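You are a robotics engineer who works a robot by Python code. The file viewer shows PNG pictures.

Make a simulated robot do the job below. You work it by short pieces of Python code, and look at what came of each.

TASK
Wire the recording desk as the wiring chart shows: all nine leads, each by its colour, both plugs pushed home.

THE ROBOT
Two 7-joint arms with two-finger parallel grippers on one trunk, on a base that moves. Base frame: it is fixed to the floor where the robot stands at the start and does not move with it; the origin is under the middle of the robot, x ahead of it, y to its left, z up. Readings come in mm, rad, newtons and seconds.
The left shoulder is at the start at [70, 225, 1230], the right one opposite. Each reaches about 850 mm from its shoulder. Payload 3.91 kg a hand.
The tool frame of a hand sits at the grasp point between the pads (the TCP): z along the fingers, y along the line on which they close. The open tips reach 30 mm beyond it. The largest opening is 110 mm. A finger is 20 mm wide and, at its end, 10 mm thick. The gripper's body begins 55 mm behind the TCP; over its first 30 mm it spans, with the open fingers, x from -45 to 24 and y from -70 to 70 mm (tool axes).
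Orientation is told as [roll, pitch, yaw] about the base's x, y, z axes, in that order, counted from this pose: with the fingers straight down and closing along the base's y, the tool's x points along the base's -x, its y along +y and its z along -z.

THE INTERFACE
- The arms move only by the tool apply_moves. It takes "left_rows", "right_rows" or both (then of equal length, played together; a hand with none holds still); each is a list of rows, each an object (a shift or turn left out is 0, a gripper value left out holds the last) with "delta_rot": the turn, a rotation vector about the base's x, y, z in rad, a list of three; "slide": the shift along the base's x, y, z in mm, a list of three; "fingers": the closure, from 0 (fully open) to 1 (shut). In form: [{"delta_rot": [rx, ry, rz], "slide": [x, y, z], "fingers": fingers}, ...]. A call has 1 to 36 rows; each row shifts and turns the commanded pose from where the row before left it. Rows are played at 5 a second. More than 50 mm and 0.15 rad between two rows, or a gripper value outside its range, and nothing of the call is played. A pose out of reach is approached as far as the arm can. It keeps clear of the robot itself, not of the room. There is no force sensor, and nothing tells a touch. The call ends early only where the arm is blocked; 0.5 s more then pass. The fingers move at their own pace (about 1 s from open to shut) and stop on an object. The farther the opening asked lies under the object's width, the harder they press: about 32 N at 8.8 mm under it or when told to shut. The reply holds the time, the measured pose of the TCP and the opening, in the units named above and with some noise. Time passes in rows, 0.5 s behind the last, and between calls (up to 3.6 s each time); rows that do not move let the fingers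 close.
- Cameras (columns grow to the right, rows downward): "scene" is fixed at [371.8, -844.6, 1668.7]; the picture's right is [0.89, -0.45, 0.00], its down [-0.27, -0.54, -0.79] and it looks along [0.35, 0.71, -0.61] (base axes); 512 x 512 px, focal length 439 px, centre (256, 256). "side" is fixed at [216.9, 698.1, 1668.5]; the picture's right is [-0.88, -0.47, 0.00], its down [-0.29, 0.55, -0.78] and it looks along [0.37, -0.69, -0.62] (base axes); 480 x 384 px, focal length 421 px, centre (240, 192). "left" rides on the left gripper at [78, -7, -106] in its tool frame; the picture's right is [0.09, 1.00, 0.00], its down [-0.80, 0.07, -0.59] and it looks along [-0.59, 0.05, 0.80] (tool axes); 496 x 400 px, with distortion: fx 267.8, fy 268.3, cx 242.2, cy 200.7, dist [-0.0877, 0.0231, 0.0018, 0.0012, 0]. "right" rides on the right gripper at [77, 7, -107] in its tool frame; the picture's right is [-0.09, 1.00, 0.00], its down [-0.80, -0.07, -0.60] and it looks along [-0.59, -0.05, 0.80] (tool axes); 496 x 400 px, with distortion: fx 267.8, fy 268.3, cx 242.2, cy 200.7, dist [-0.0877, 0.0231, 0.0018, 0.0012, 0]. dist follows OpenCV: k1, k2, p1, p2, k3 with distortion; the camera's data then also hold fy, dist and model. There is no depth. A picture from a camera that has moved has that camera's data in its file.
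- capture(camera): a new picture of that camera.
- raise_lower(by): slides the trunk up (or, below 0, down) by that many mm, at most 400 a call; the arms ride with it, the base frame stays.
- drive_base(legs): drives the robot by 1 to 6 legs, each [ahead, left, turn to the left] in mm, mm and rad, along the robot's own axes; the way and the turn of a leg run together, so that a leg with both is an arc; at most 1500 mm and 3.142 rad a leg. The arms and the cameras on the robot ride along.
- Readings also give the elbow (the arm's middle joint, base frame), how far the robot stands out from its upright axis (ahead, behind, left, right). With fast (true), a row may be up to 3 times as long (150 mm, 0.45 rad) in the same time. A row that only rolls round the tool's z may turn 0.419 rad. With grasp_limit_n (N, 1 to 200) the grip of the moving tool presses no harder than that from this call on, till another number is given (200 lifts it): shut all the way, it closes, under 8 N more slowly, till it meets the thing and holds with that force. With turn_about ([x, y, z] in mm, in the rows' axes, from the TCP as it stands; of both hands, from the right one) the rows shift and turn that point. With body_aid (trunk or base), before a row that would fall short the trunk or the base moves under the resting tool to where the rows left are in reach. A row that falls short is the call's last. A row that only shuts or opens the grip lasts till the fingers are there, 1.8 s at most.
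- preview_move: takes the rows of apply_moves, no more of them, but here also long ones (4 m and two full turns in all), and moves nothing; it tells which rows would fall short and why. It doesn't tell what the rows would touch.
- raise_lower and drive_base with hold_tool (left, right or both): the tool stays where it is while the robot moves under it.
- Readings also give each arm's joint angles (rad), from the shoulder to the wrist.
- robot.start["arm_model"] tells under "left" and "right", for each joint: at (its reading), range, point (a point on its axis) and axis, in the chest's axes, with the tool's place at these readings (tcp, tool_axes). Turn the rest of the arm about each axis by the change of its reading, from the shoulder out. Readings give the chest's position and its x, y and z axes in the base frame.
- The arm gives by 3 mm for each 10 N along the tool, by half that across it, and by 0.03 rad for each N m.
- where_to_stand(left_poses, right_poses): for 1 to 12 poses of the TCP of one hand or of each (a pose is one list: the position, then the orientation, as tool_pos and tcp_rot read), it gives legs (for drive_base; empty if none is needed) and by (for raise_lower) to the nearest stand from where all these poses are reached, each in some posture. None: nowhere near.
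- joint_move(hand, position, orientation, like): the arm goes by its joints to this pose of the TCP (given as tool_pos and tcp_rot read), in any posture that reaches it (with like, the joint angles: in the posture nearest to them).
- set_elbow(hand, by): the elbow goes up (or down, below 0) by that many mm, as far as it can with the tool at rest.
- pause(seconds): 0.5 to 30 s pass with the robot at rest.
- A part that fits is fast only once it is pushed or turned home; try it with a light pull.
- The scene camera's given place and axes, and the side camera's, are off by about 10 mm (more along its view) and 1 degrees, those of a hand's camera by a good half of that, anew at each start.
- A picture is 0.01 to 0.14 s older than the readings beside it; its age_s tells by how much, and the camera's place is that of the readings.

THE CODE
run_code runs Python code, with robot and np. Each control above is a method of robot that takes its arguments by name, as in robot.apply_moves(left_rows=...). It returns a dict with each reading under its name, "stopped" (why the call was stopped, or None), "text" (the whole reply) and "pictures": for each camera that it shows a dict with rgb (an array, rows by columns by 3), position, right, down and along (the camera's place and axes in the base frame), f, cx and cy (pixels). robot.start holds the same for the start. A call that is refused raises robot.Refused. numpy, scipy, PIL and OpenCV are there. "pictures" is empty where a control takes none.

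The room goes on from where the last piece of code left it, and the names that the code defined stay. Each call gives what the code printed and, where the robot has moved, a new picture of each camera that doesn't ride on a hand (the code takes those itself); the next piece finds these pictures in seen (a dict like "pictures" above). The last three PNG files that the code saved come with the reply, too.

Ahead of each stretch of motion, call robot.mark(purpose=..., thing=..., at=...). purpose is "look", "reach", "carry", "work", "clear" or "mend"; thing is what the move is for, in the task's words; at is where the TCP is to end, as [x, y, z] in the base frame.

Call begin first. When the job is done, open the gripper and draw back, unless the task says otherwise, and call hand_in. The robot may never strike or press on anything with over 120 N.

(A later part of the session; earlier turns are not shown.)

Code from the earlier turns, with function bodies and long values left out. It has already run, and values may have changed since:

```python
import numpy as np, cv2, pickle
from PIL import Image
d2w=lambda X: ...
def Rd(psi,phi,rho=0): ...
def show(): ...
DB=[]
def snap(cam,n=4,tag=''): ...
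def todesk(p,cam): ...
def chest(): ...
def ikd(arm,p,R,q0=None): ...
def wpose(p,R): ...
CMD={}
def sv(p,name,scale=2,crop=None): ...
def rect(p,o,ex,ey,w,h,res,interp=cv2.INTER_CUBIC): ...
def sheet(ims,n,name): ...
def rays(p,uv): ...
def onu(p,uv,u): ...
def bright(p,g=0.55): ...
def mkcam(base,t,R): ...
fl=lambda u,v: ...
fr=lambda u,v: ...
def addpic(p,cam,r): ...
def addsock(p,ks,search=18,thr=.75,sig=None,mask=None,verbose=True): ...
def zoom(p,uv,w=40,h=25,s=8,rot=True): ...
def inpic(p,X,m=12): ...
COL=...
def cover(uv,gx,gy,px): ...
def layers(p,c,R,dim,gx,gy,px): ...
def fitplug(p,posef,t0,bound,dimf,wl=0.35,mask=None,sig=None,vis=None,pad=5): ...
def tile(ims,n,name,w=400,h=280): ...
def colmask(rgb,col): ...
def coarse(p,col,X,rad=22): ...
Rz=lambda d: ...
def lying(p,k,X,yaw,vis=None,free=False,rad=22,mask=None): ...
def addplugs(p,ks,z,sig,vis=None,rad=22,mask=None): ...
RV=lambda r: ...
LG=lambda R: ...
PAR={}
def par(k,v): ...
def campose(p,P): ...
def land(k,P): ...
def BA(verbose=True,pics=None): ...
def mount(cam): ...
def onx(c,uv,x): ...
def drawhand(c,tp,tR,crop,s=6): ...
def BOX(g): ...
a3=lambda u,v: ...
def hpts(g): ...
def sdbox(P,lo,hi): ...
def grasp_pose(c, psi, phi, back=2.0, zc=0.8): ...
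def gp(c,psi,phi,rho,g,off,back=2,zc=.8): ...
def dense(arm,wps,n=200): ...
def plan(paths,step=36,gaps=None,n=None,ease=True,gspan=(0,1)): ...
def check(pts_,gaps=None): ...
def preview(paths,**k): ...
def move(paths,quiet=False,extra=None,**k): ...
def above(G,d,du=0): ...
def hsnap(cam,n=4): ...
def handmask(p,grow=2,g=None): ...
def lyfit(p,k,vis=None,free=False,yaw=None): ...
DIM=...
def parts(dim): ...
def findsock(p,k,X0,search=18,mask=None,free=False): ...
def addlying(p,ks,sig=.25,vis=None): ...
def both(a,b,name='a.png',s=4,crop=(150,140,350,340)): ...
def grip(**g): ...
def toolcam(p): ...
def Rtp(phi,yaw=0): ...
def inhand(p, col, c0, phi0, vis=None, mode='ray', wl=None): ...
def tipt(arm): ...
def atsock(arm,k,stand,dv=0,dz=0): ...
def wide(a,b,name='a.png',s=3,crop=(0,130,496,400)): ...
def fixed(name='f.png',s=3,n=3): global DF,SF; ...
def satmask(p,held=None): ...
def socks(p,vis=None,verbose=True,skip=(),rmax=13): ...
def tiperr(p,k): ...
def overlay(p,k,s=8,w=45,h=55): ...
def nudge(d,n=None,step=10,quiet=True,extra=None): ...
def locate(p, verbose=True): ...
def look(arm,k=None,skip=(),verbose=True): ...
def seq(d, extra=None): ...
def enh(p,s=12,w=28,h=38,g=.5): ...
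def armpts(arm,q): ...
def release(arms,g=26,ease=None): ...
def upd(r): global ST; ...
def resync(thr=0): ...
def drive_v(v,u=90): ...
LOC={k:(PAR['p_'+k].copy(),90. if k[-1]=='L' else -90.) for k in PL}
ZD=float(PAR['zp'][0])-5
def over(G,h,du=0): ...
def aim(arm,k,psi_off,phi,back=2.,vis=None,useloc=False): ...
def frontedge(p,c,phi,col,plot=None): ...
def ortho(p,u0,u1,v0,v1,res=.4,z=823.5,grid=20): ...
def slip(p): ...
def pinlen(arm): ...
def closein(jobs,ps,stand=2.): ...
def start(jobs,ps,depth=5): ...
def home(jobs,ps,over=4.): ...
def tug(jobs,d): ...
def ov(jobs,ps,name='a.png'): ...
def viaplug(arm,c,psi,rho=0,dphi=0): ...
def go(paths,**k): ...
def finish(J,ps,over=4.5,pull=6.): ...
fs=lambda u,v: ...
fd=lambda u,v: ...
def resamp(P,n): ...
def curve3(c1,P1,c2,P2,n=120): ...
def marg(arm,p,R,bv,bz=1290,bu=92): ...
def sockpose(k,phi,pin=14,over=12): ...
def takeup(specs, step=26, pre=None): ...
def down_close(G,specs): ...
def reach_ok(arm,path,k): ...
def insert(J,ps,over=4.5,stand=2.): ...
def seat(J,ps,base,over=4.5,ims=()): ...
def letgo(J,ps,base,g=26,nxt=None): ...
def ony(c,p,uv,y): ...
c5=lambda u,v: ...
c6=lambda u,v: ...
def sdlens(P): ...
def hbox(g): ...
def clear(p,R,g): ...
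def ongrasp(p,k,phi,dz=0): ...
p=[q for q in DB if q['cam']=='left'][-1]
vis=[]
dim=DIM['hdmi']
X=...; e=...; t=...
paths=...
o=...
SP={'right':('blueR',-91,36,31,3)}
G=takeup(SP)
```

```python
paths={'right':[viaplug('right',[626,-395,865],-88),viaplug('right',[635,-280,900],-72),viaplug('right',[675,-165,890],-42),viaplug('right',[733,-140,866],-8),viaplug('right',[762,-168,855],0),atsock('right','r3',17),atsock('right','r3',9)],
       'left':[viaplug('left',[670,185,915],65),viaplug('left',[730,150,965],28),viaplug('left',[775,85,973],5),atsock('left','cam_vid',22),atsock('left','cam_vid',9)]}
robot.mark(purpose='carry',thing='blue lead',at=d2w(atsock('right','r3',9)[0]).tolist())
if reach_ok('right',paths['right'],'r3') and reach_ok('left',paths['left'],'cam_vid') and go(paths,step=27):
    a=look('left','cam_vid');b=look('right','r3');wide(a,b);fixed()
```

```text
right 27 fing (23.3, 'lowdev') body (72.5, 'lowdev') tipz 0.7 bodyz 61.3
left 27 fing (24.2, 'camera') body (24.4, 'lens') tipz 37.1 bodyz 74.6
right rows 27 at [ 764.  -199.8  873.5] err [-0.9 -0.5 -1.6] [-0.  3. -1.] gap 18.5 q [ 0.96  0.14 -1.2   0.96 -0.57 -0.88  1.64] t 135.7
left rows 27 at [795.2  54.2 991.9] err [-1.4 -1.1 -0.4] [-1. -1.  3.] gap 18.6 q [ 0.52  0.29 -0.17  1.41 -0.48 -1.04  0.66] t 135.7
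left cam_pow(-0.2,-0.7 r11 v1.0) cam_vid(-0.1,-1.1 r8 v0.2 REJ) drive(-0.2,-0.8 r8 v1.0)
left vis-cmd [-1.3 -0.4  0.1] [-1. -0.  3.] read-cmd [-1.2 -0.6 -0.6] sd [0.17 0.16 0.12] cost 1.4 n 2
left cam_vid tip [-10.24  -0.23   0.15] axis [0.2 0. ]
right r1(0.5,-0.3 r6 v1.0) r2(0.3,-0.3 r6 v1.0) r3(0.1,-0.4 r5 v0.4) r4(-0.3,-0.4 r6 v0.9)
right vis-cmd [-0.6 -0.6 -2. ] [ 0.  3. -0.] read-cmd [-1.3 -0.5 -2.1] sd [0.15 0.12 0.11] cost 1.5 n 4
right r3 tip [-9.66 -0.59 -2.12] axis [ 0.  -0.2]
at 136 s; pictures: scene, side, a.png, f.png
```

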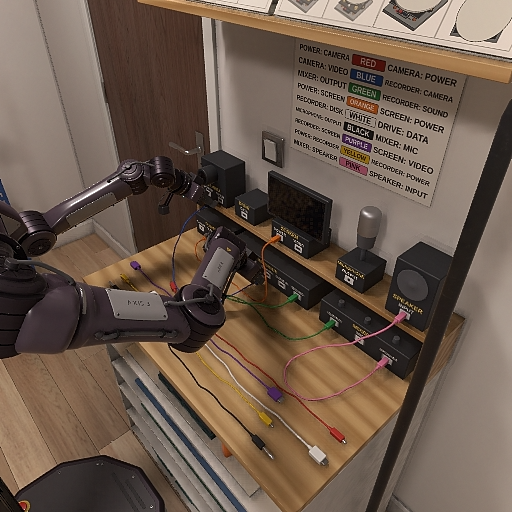

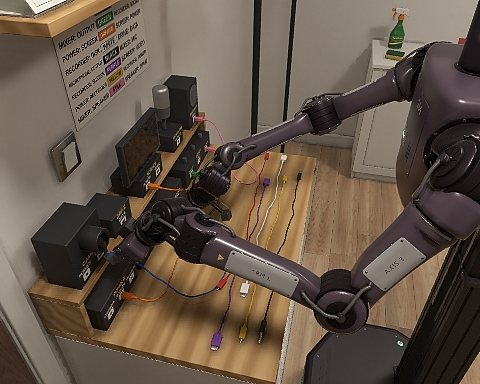

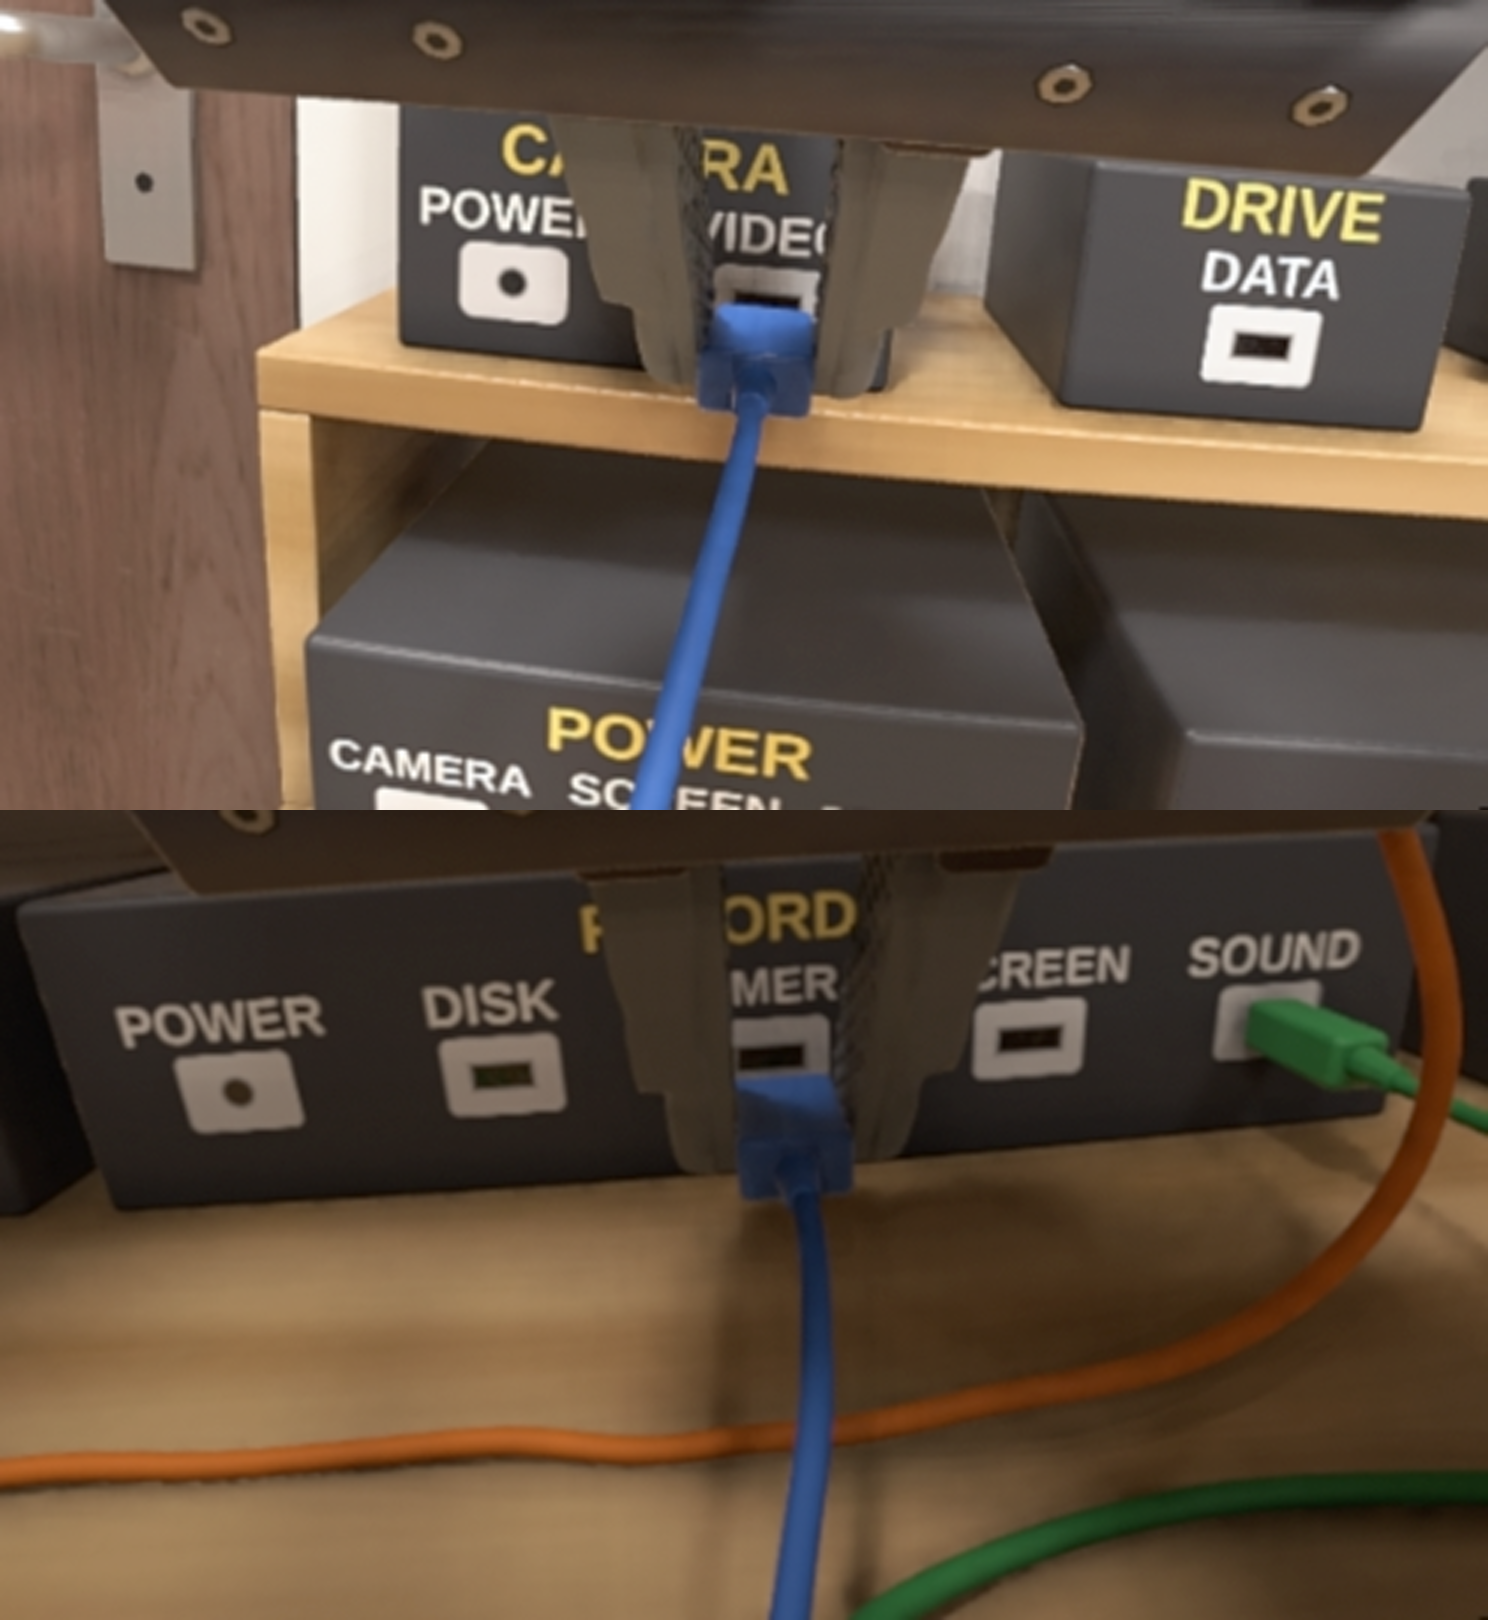

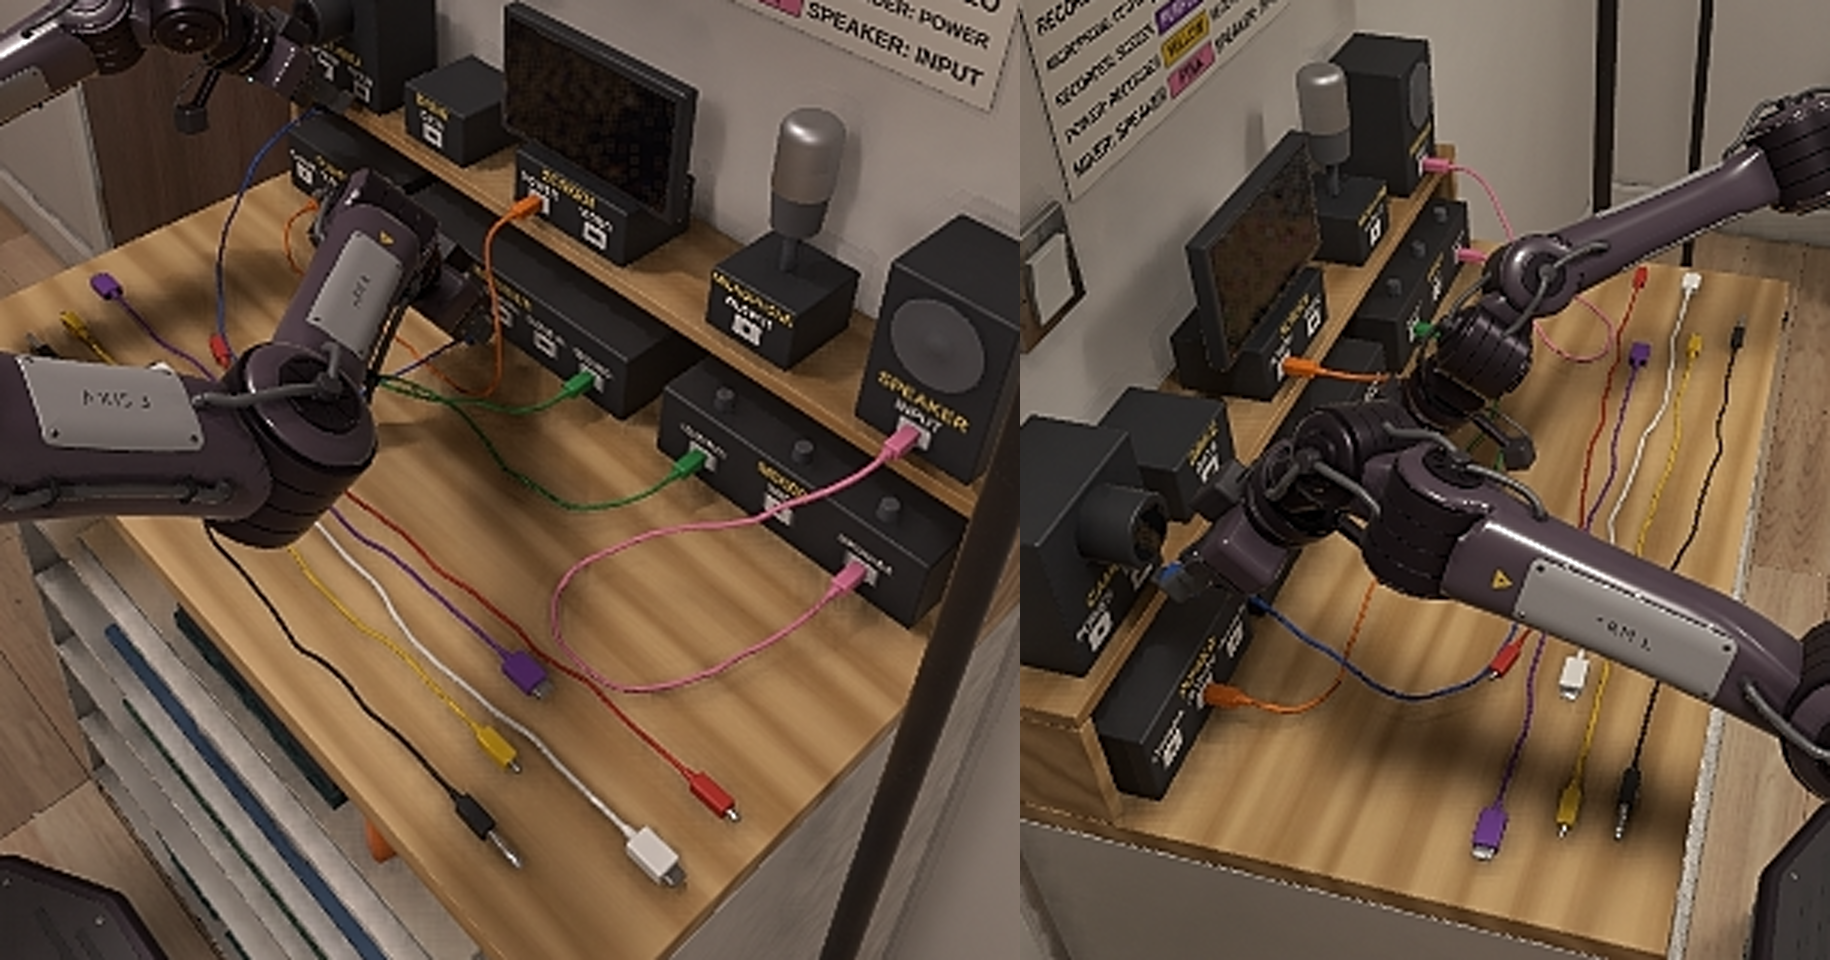

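```python
J={'left':'cam_vid','right':'r3'};ps,base,ok=insert(J,{'left':a,'right':b});print(ok)
```

```text
left cam_vid tip [-1.64  0.04 -0.25] axis [ 0.3 -0. ]
right r3 tip [-1.53 -0.97  0.37] axis [-0.  -0.2]
left base lag [-0.9 -0.3 -0.1] slip 4.93
right base lag [-0.1 -1.5 -1.6] slip 4.83
left cam_vid tip [ 2.9  -0.14  0.59] axis [ 0.4 -0.3]
right r3 tip [2.83 0.53 0.13] axis [ 0.  -0.2]
left slip 0.72 lag [-2.9 -0.6  0.7] [0. 5. 6.]
right slip 1.54 lag [-2.3 -1.  -1.5] [-1.  4. -1.]
left cam_vid tip [9.55 0.15 0.52] axis [ 0.2 -0.6]
right r3 tip [9.91 0.18 0.09] axis [ 0.1 -0.7]
left HOME slip 0.59 lag [-7.  -0.2  0.9] [ 2. 11.  3.]
right HOME slip 0.86 lag [-5.9 -1.4 -1.2] [-3. 12.  2.]
pressed by {'left': np.float64(6.1), 'right': np.float64(5.8)}
left cam_vid tip [9.53 0.12 0.56] axis [0.3 0.2]
right r3 tip [9.89 0.16 0.19] axis [0.1 0.1]
left TUG slip 0.66 lag [ 1.  -0.2  0.3] [-2. -3.  4.]
right TUG slip 0.87 lag [ 1.7 -1.5 -1.7] [ 2. -3.  0.]
left depth change under pull -0.02
right depth change under pull -0.02
True
at 140 s; pictures: scene, side, a.png
```

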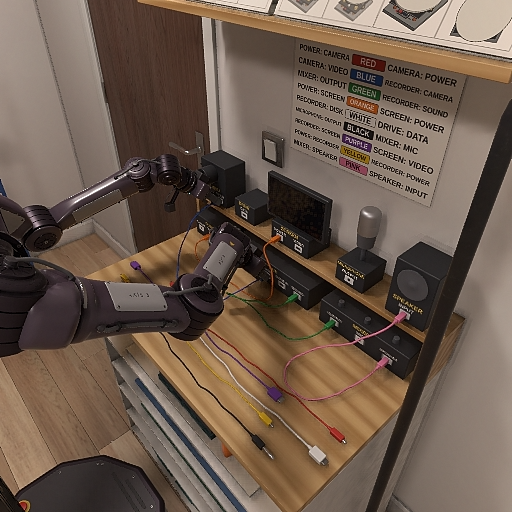

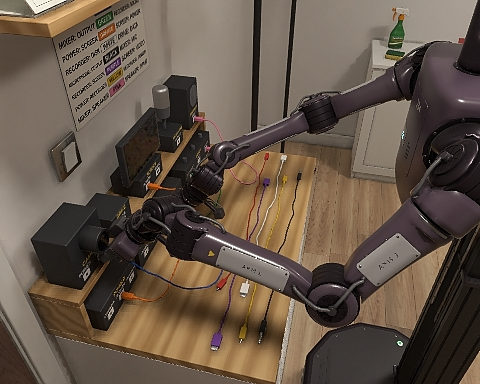

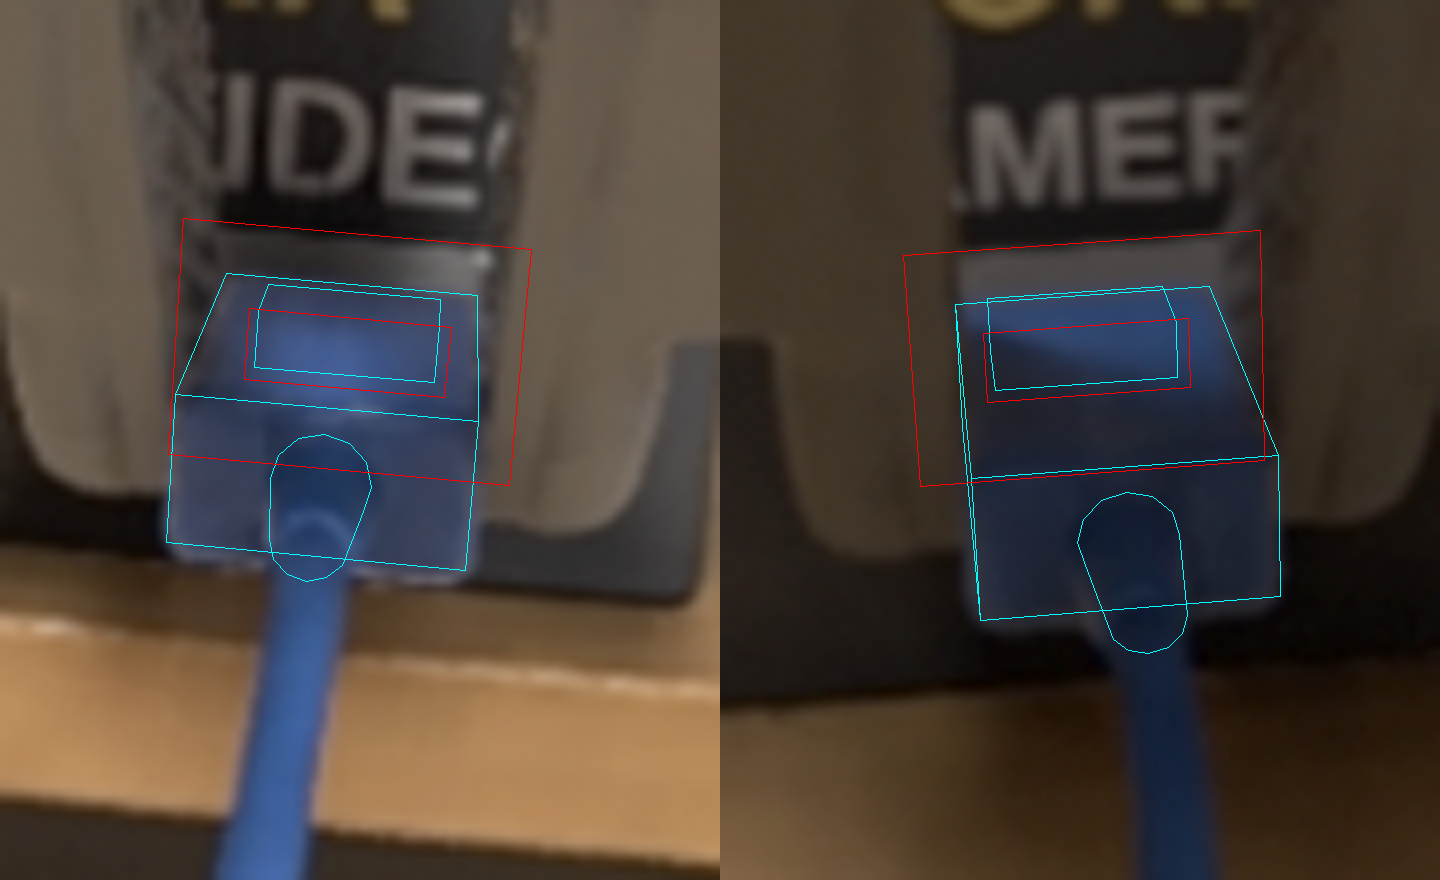

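```python
letgo(J,ps,base,{'left':30,'right':30})
paths={'right':[above(CMD['right'],28),(CMD['right'][0]+[-70,22,38],Rd(0,36)),(np.array([640,-215,960]),Rd(-15,38)),(np.array([590,-400,975]),Rd(-60,42))],
       'left':[above(CMD['left'],40),(np.array([700,75,1030]),Rd(20,42)),(np.array([610,95,985]),Rd(60,34))]}
if go(paths,step=32):
    robot.mark(purpose='reach',thing='red lead',at=d2w([597,-52,853]).tolist())
    drive_v(-345);show();a=look('left');b=look('right');wide(a,b);fixed()
```

```text
left gap 30.0
right gap 29.8
right 17 fing (4.4, 'lowdev') body (54.2, 'shelf') tipz 25.1 bodyz 85.7
left 17 fing (4.8, 'camera') body (5.1, 'lens') tipz 132.9 bodyz 180.4
right rows 17 at [ 591.1 -402.8  974.3] err [ 1.1 -2.8 -0.7] [ 4. -3.  4.] gap 29.8 q [ 0.32  0.33 -0.48  1.85 -0.74 -2.02  2.14] t 145.7
left rows 17 at [608.3  94.4 984.9] err [-1.7 -0.6 -0.1] [ 1. -3. -1.] gap 30.0 q [ 0.3   0.52 -0.43  1.89 -0.02 -1.86  1.42] t 145.7
base (array([  92.135, -346.316]), 0.256)
left [614.1 -66.  985.7] [59.4  33.92  0.19] gap 30.0 q [ 0.3   0.51 -0.43  1.89 -0.02 -1.86  1.42] elb [ 260.   16. 1041.]
right [ 591.8 -559.3  973.2] [-60.54  41.94   0.13] gap 29.8 q [ 0.32  0.33 -0.48  1.85 -0.74 -2.02  2.14] elb [ 266. -657. 1025.]
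t 147.6 chest [  95. -346. 1290.]
left drive(-0.7,-0.7 r6 v0.7) p3(-0.7,-0.9 r4 v1.0) r1(-0.6,-0.9 r7 v1.0)
left vis-cmd [-0.3  1.1  0.6] [ 0. -1.  0.] read-cmd [-0.4  0.5  0. ] sd [0.37 0.32 0.33] cost 2.2 n 3
right m2(-0.3,-0.1 r6 v1.0)
right vis-cmd [-0.   0.5 -0.7] [-0. -1.  1.] read-cmd [-0.1  0.2 -0.7] sd [0.62 0.36 0.45] cost 0.1 n 1
at 148 s; pictures: scene, side, a.png, f.png
```

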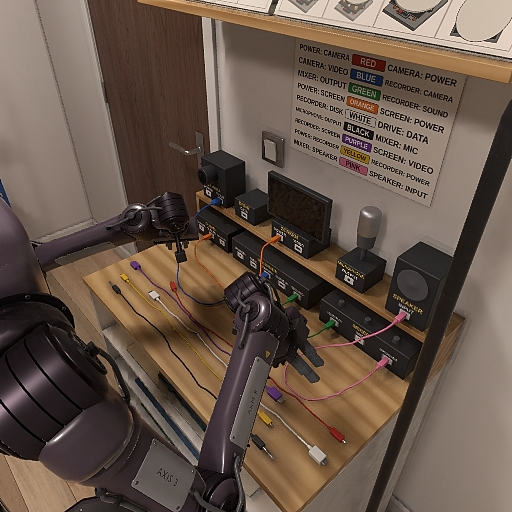

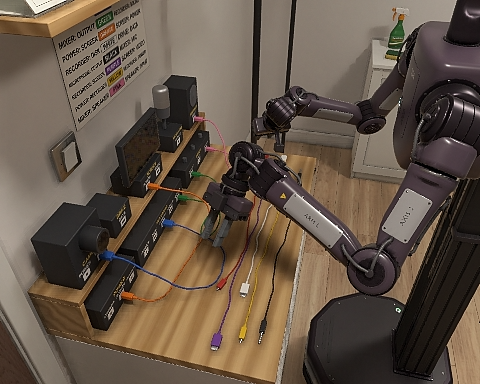

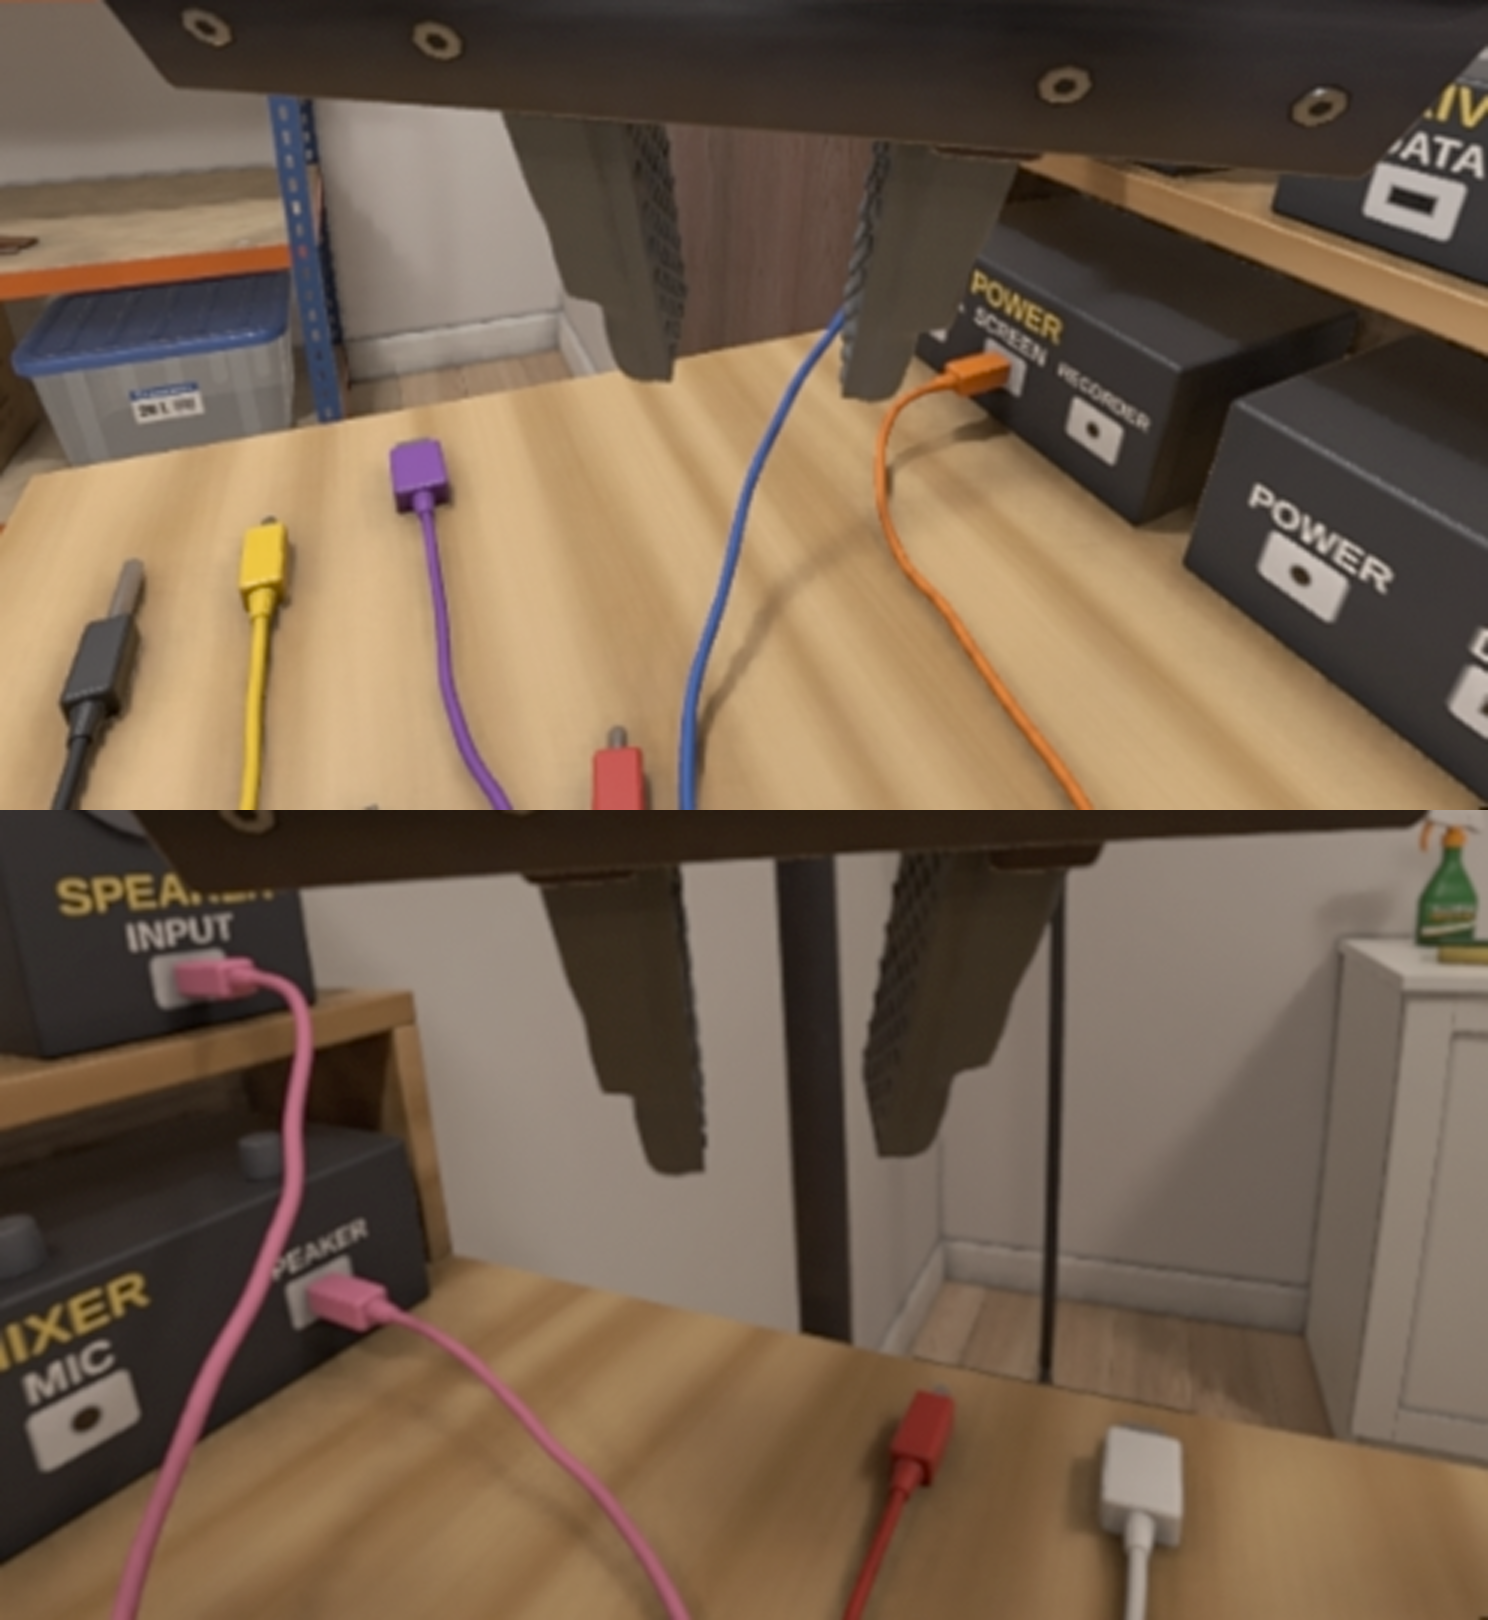

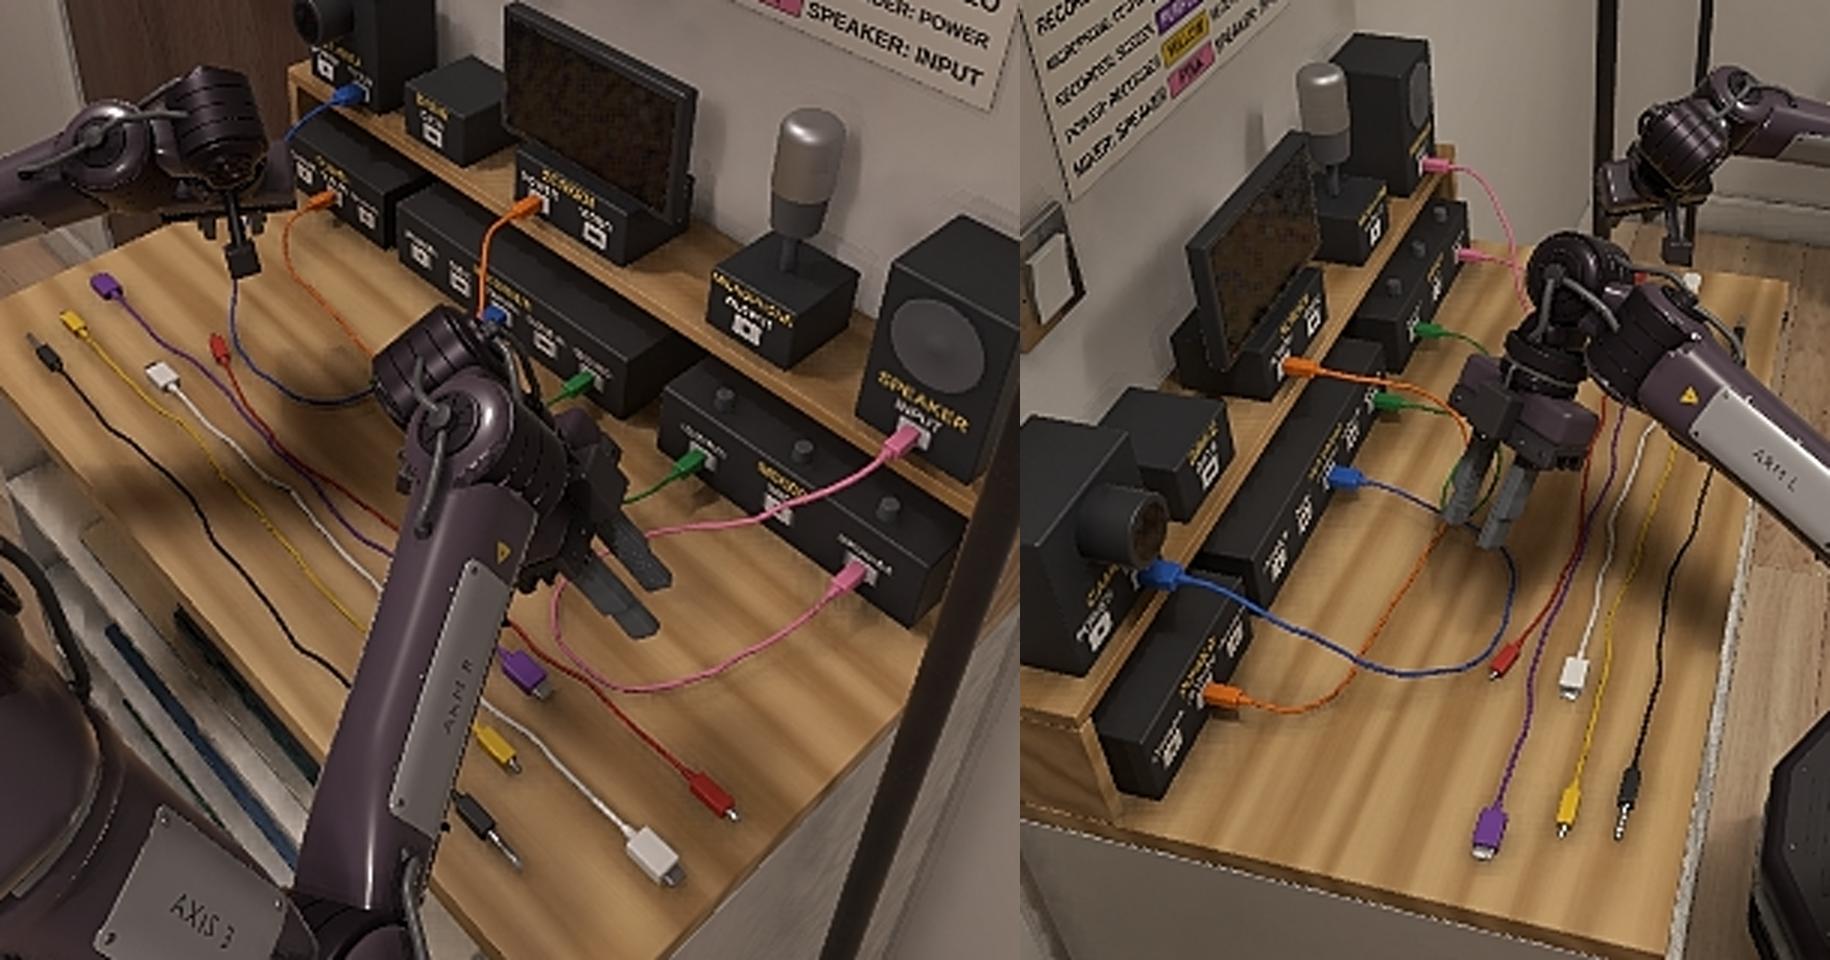

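```python
show()
print(LOC)
print(PAR)
print(DIM)
```

```text
left [614.1 -66.  985.7] [59.4  33.92  0.19] gap 30.0 q [ 0.3   0.51 -0.43  1.89 -0.02 -1.86  1.42] elb [ 260.   16. 1041.]
right [ 591.8 -559.3  973.2] [-60.54  41.94   0.13] gap 29.8 q [ 0.32  0.33 -0.48  1.85 -0.74 -2.02  2.14] elb [ 266. -657. 1025.]
t 147.6 chest [  95. -346. 1290.]
{'orangeL': (array([784.856,  89.833]), 90.0), 'greenL': (array([725.111,  66.704]), np.float64(90.43556980122142)), 'pinkL': (array([740.561, -40.133]), np.float64(103.48859604025594)), 'blueL': (array([644.082,  87.418]), np.float64(87.67283566364128)), 'redL': (array([597.472, -41.145]), 90.0), 'whiteL': (array([534.516, -40.75 ]), 90.0), 'purpleL': (array([562.516, 115.132]), 90.0), 'yellowL': (array([509.977,  83.006]), 90.0), 'blackL': (array([468.54,  55.33]), 90.0), 'orangeR': (array([ 787.892, -519.745]), -90.0), 'greenR': (array([ 717.769, -397.143]), np.float64(-83.78331087546769)), 'pinkR': (array([ 762.998, -648.376]), np.float64(-89.39219081411815)), 'blueR': (array([ 626.383, -416.797]), np.float64(-91.33501178747257)), 'redR': (array([ 595.865, -650.29 ]), -90.0), 'purpleR': (array([ 567.357, -494.644]), -90.0), 'whiteR': (array([ 534.853, -650.608]), -90.0), 'yellowR': (array([ 510.163, -526.194]), -90.0), 'blackR': (array([ 466.277, -554.775]), -90.0)}
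{'m_left': array([-8.436,  1.715, -2.588,  8.75 , -3.844, -5.929]), 'n_left': array([-0.248,  0.098, -0.138, -0.111, -0.204, -0.392]), 'm_right': array([-3.435,  4.143,  4.614, -1.809, -7.228, -6.55 ]), 'n_right': array([ 0.655, -0.26 ,  0.931, -1.17 ,  1.117, -1.168]), 'c_scene': array([  3.939,   4.448, -12.736,   1.066,  -2.303,  -2.372]), 'c_side': array([ 1.445,  3.873,  1.127, -7.265,  4.547,  6.058]), 's_cam_pow': array([848.512, 115.621, 970.399]), 's_cam_vid': array([848.588,  55.399, 970.38 ]), 's_drive': array([848.639, -59.485, 970.373]), 's_scr_pow': array([ 848.839, -209.472,  970.379]), 's_scr_vid': array([ 848.917, -279.599,  970.361]), 's_mic': array([ 849.085, -449.703,  970.378]), 's_spk': array([ 849.23 , -604.807,  970.379]), 's_p1': array([813.607, 120.572, 850.265]), 's_p2': array([813.693,  65.598, 850.297]), 's_p3': array([813.713,  10.389, 850.249]), 's_r1': array([813.816, -79.612, 850.304]), 's_r2': array([ 813.864, -139.572,  850.272]), 's_r3': array([ 813.943, -199.584,  850.255]), 's_r4': array([ 813.998, -259.571,  850.263]), 's_r5': array([ 814.082, -319.618,  850.275]), 's_m1': array([ 814.151, -449.735,  850.261]), 's_m2': array([ 814.261, -529.791,  850.277]), 's_m3': array([ 814.35 , -609.687,  850.271]), 'p_orangeL': array([784.856,  89.833]), 'p_greenL': array([724.865,  66.278]), 'p_pinkL': array([760.961, -38.649]), 'p_blueL': array([644.153,  87.03 ]), 'p_redL': array([597.472, -41.145]), 'p_whiteL': array([534.516, -40.75 ]), 'p_purpleL': array([562.516, 115.132]), 'p_yellowL': array([509.977,  83.006]), 'p_blackL': array([468.54,  55.33]), 'p_orangeR': array([ 787.892, -519.745]), 'p_greenR': array([ 739.843, -543.125]), 'p_pinkR': array([ 762.742, -648.356]), 'p_blueR': array([ 622.036, -522.441]), 'p_redR': array([ 595.865, -650.29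 ]), 'p_purpleR': array([ 567.357, -494.644]), 'p_whiteR': array([ 534.853, -650.608]), 'p_yellowR': array([ 510.163, -526.194]), 'p_blackR': array([ 466.277, -554.775]), 'zp': array([826.594]), 'line': array([813.985, 848.875, 850.272, 970.378,  -0.999]), 'grip': array([  9.138,  27.89 ,  22.27 , -64.206,  25.486,  46.431]), 't0': array([-0.008,  0.206,  1.241, -0.456, -0.827, -0.335]), 't1': array([-0.257,  0.414,  0.067,  0.056,  0.054, -0.398]), 't4': array([-0.377,  0.072, -0.033, -1.068,  0.107, -2.369]), 't5': array([-0.35 ,  0.339, -0.864, -0.681, -2.243, -1.997]), 't6': array([-0.403,  1.004, -0.183, -0.452, -1.439, -0.043]), 't7': array([-0.274, -0.008,  0.056,  0.48 , -1.775,  0.321]), 't8': array([-0.471,  0.221, -0.638, -0.369, -0.422, -0.404]), 't9': array([ 0.405,  0.439, -0.223,  0.268, -2.368, -0.599]), 't10': array([ 0.478, -0.398, -0.253, -1.209,  0.89 ,  1.523]), 't11': array([ 0.321,  0.27 , -0.274,  0.307, -0.555,  0.71 ]), 't12': array([-0.264, -0.424, -0.386, -1.861, -0.366, -0.083]), 't13': array([-0.226,  0.946, -0.353,  0.38 , -0.52 ,  0.406]), 't14': array([ 0.577, -0.381, -0.895, -0.941,  0.548, -0.104]), 't15': array([-0.119,  0.854, -0.549,  0.38 , -0.263,  0.453]), 't16': array([ 0.186,  1.517,  0.328,  1.235, -1.451,  0.037]), 't17': array([-0.374,  0.716, -0.567,  1.546,  0.743,  1.155])}
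{'bar': [29.4, 12.1, 9.8, 10, 5.5, 0], 'jack': [29.4, 12.1, 9.8, 13.8, 3.5, 0], 'big': [29.4, 12.1, 9.8, 29, 6.3, 0], 'hdmi': [29.4, 19.3, 10, 9.3, 14, 4.5], 'usb': [29.4, 19.3, 10, 11, 12, 4.5]}
at 148 s; pictures: none, as the robot has not moved
```

```python
fixed()
```

```text
at 148 s; pictures: f.png
```

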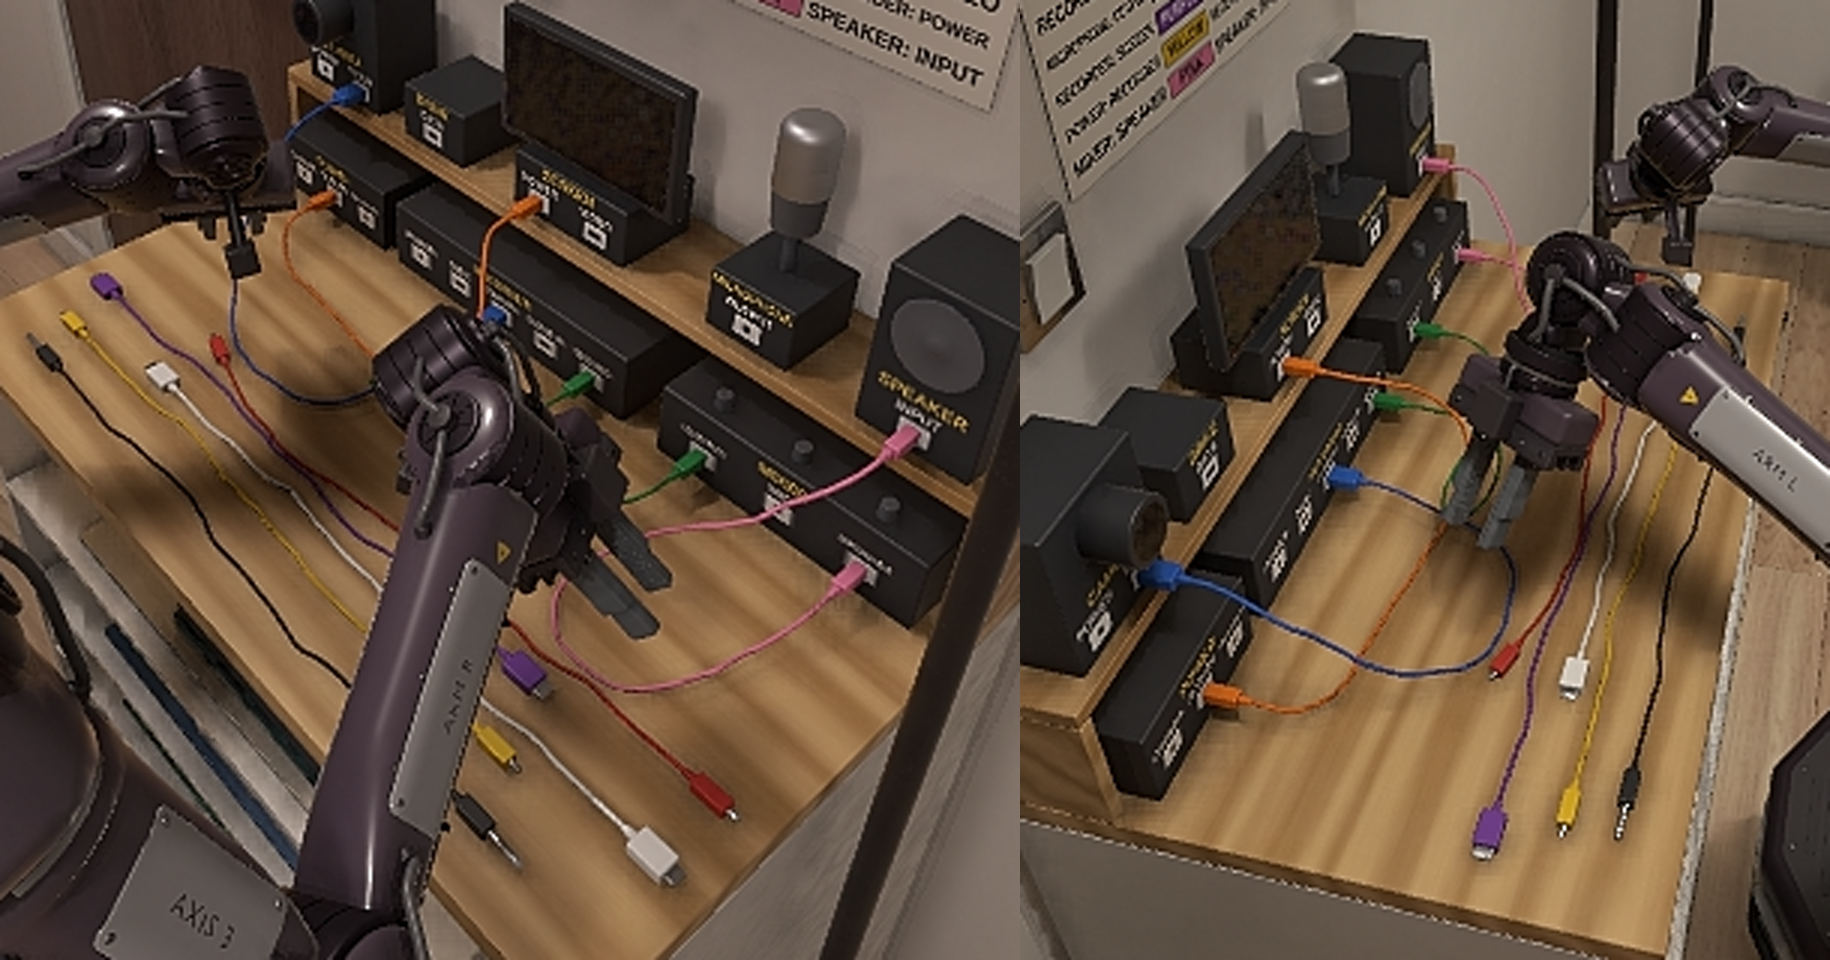

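```python
pl=look('left');pr=look('right')
o=lying(DF,'redL',[600,-41,PAR['zp'][0]],63,None,rad=25);print(o)
o2=lying(SF,'redL',[600,-41,PAR['zp'][0]],63,None,rad=25);print(o2)
o3=lying(pl,'redL',[*o[0][:2],PAR['zp'][0]],63,None,rad=25,mask=handmask(pl));print(o3)
print(lying(SF,'redR',[596,-650,PAR['zp'][0]],-90,None,rad=25))
Image.fromarray(np.hstack([ortho(DF,460,760,-200,160,.4),ortho(pl,460,760,-200,160,.4)])).save('a.png')
wide(pl,pr,'b.png',crop=(0,0,496,400),s=2)
```

```text
left drive(-0.7,-0.7 r6 v0.7) p3(-0.7,-0.9 r4 v1.0) r1(-0.6,-0.9 r7 v1.0)
left vis-cmd [-0.3  1.1  0.6] [ 0. -1.  0.] read-cmd [-0.4  0.5  0. ] sd [0.37 0.32 0.33] cost 2.2 n 3
right m2(-0.3,-0.1 r6 v1.0)
right vis-cmd [-0.   0.5 -0.7] [-0. -1.  1.] read-cmd [-0.1  0.2 -0.7] sd [0.62 0.36 0.45] cost 0.1 n 1
(array([595.545, -42.208, 826.594]), array([72.509]), np.float64(10.417365800529701))
(array([595.652, -42.22 , 826.594]), array([72.017]), np.float64(8.950486683530103))
(array([595.175, -39.958, 826.594]), array([69.155]), np.float64(6.703919959186754))
(array([ 595.777, -648.943,  826.594]), array([-90.007]), np.float64(6.090634173682891))
at 148 s; pictures: a.png, b.png
```

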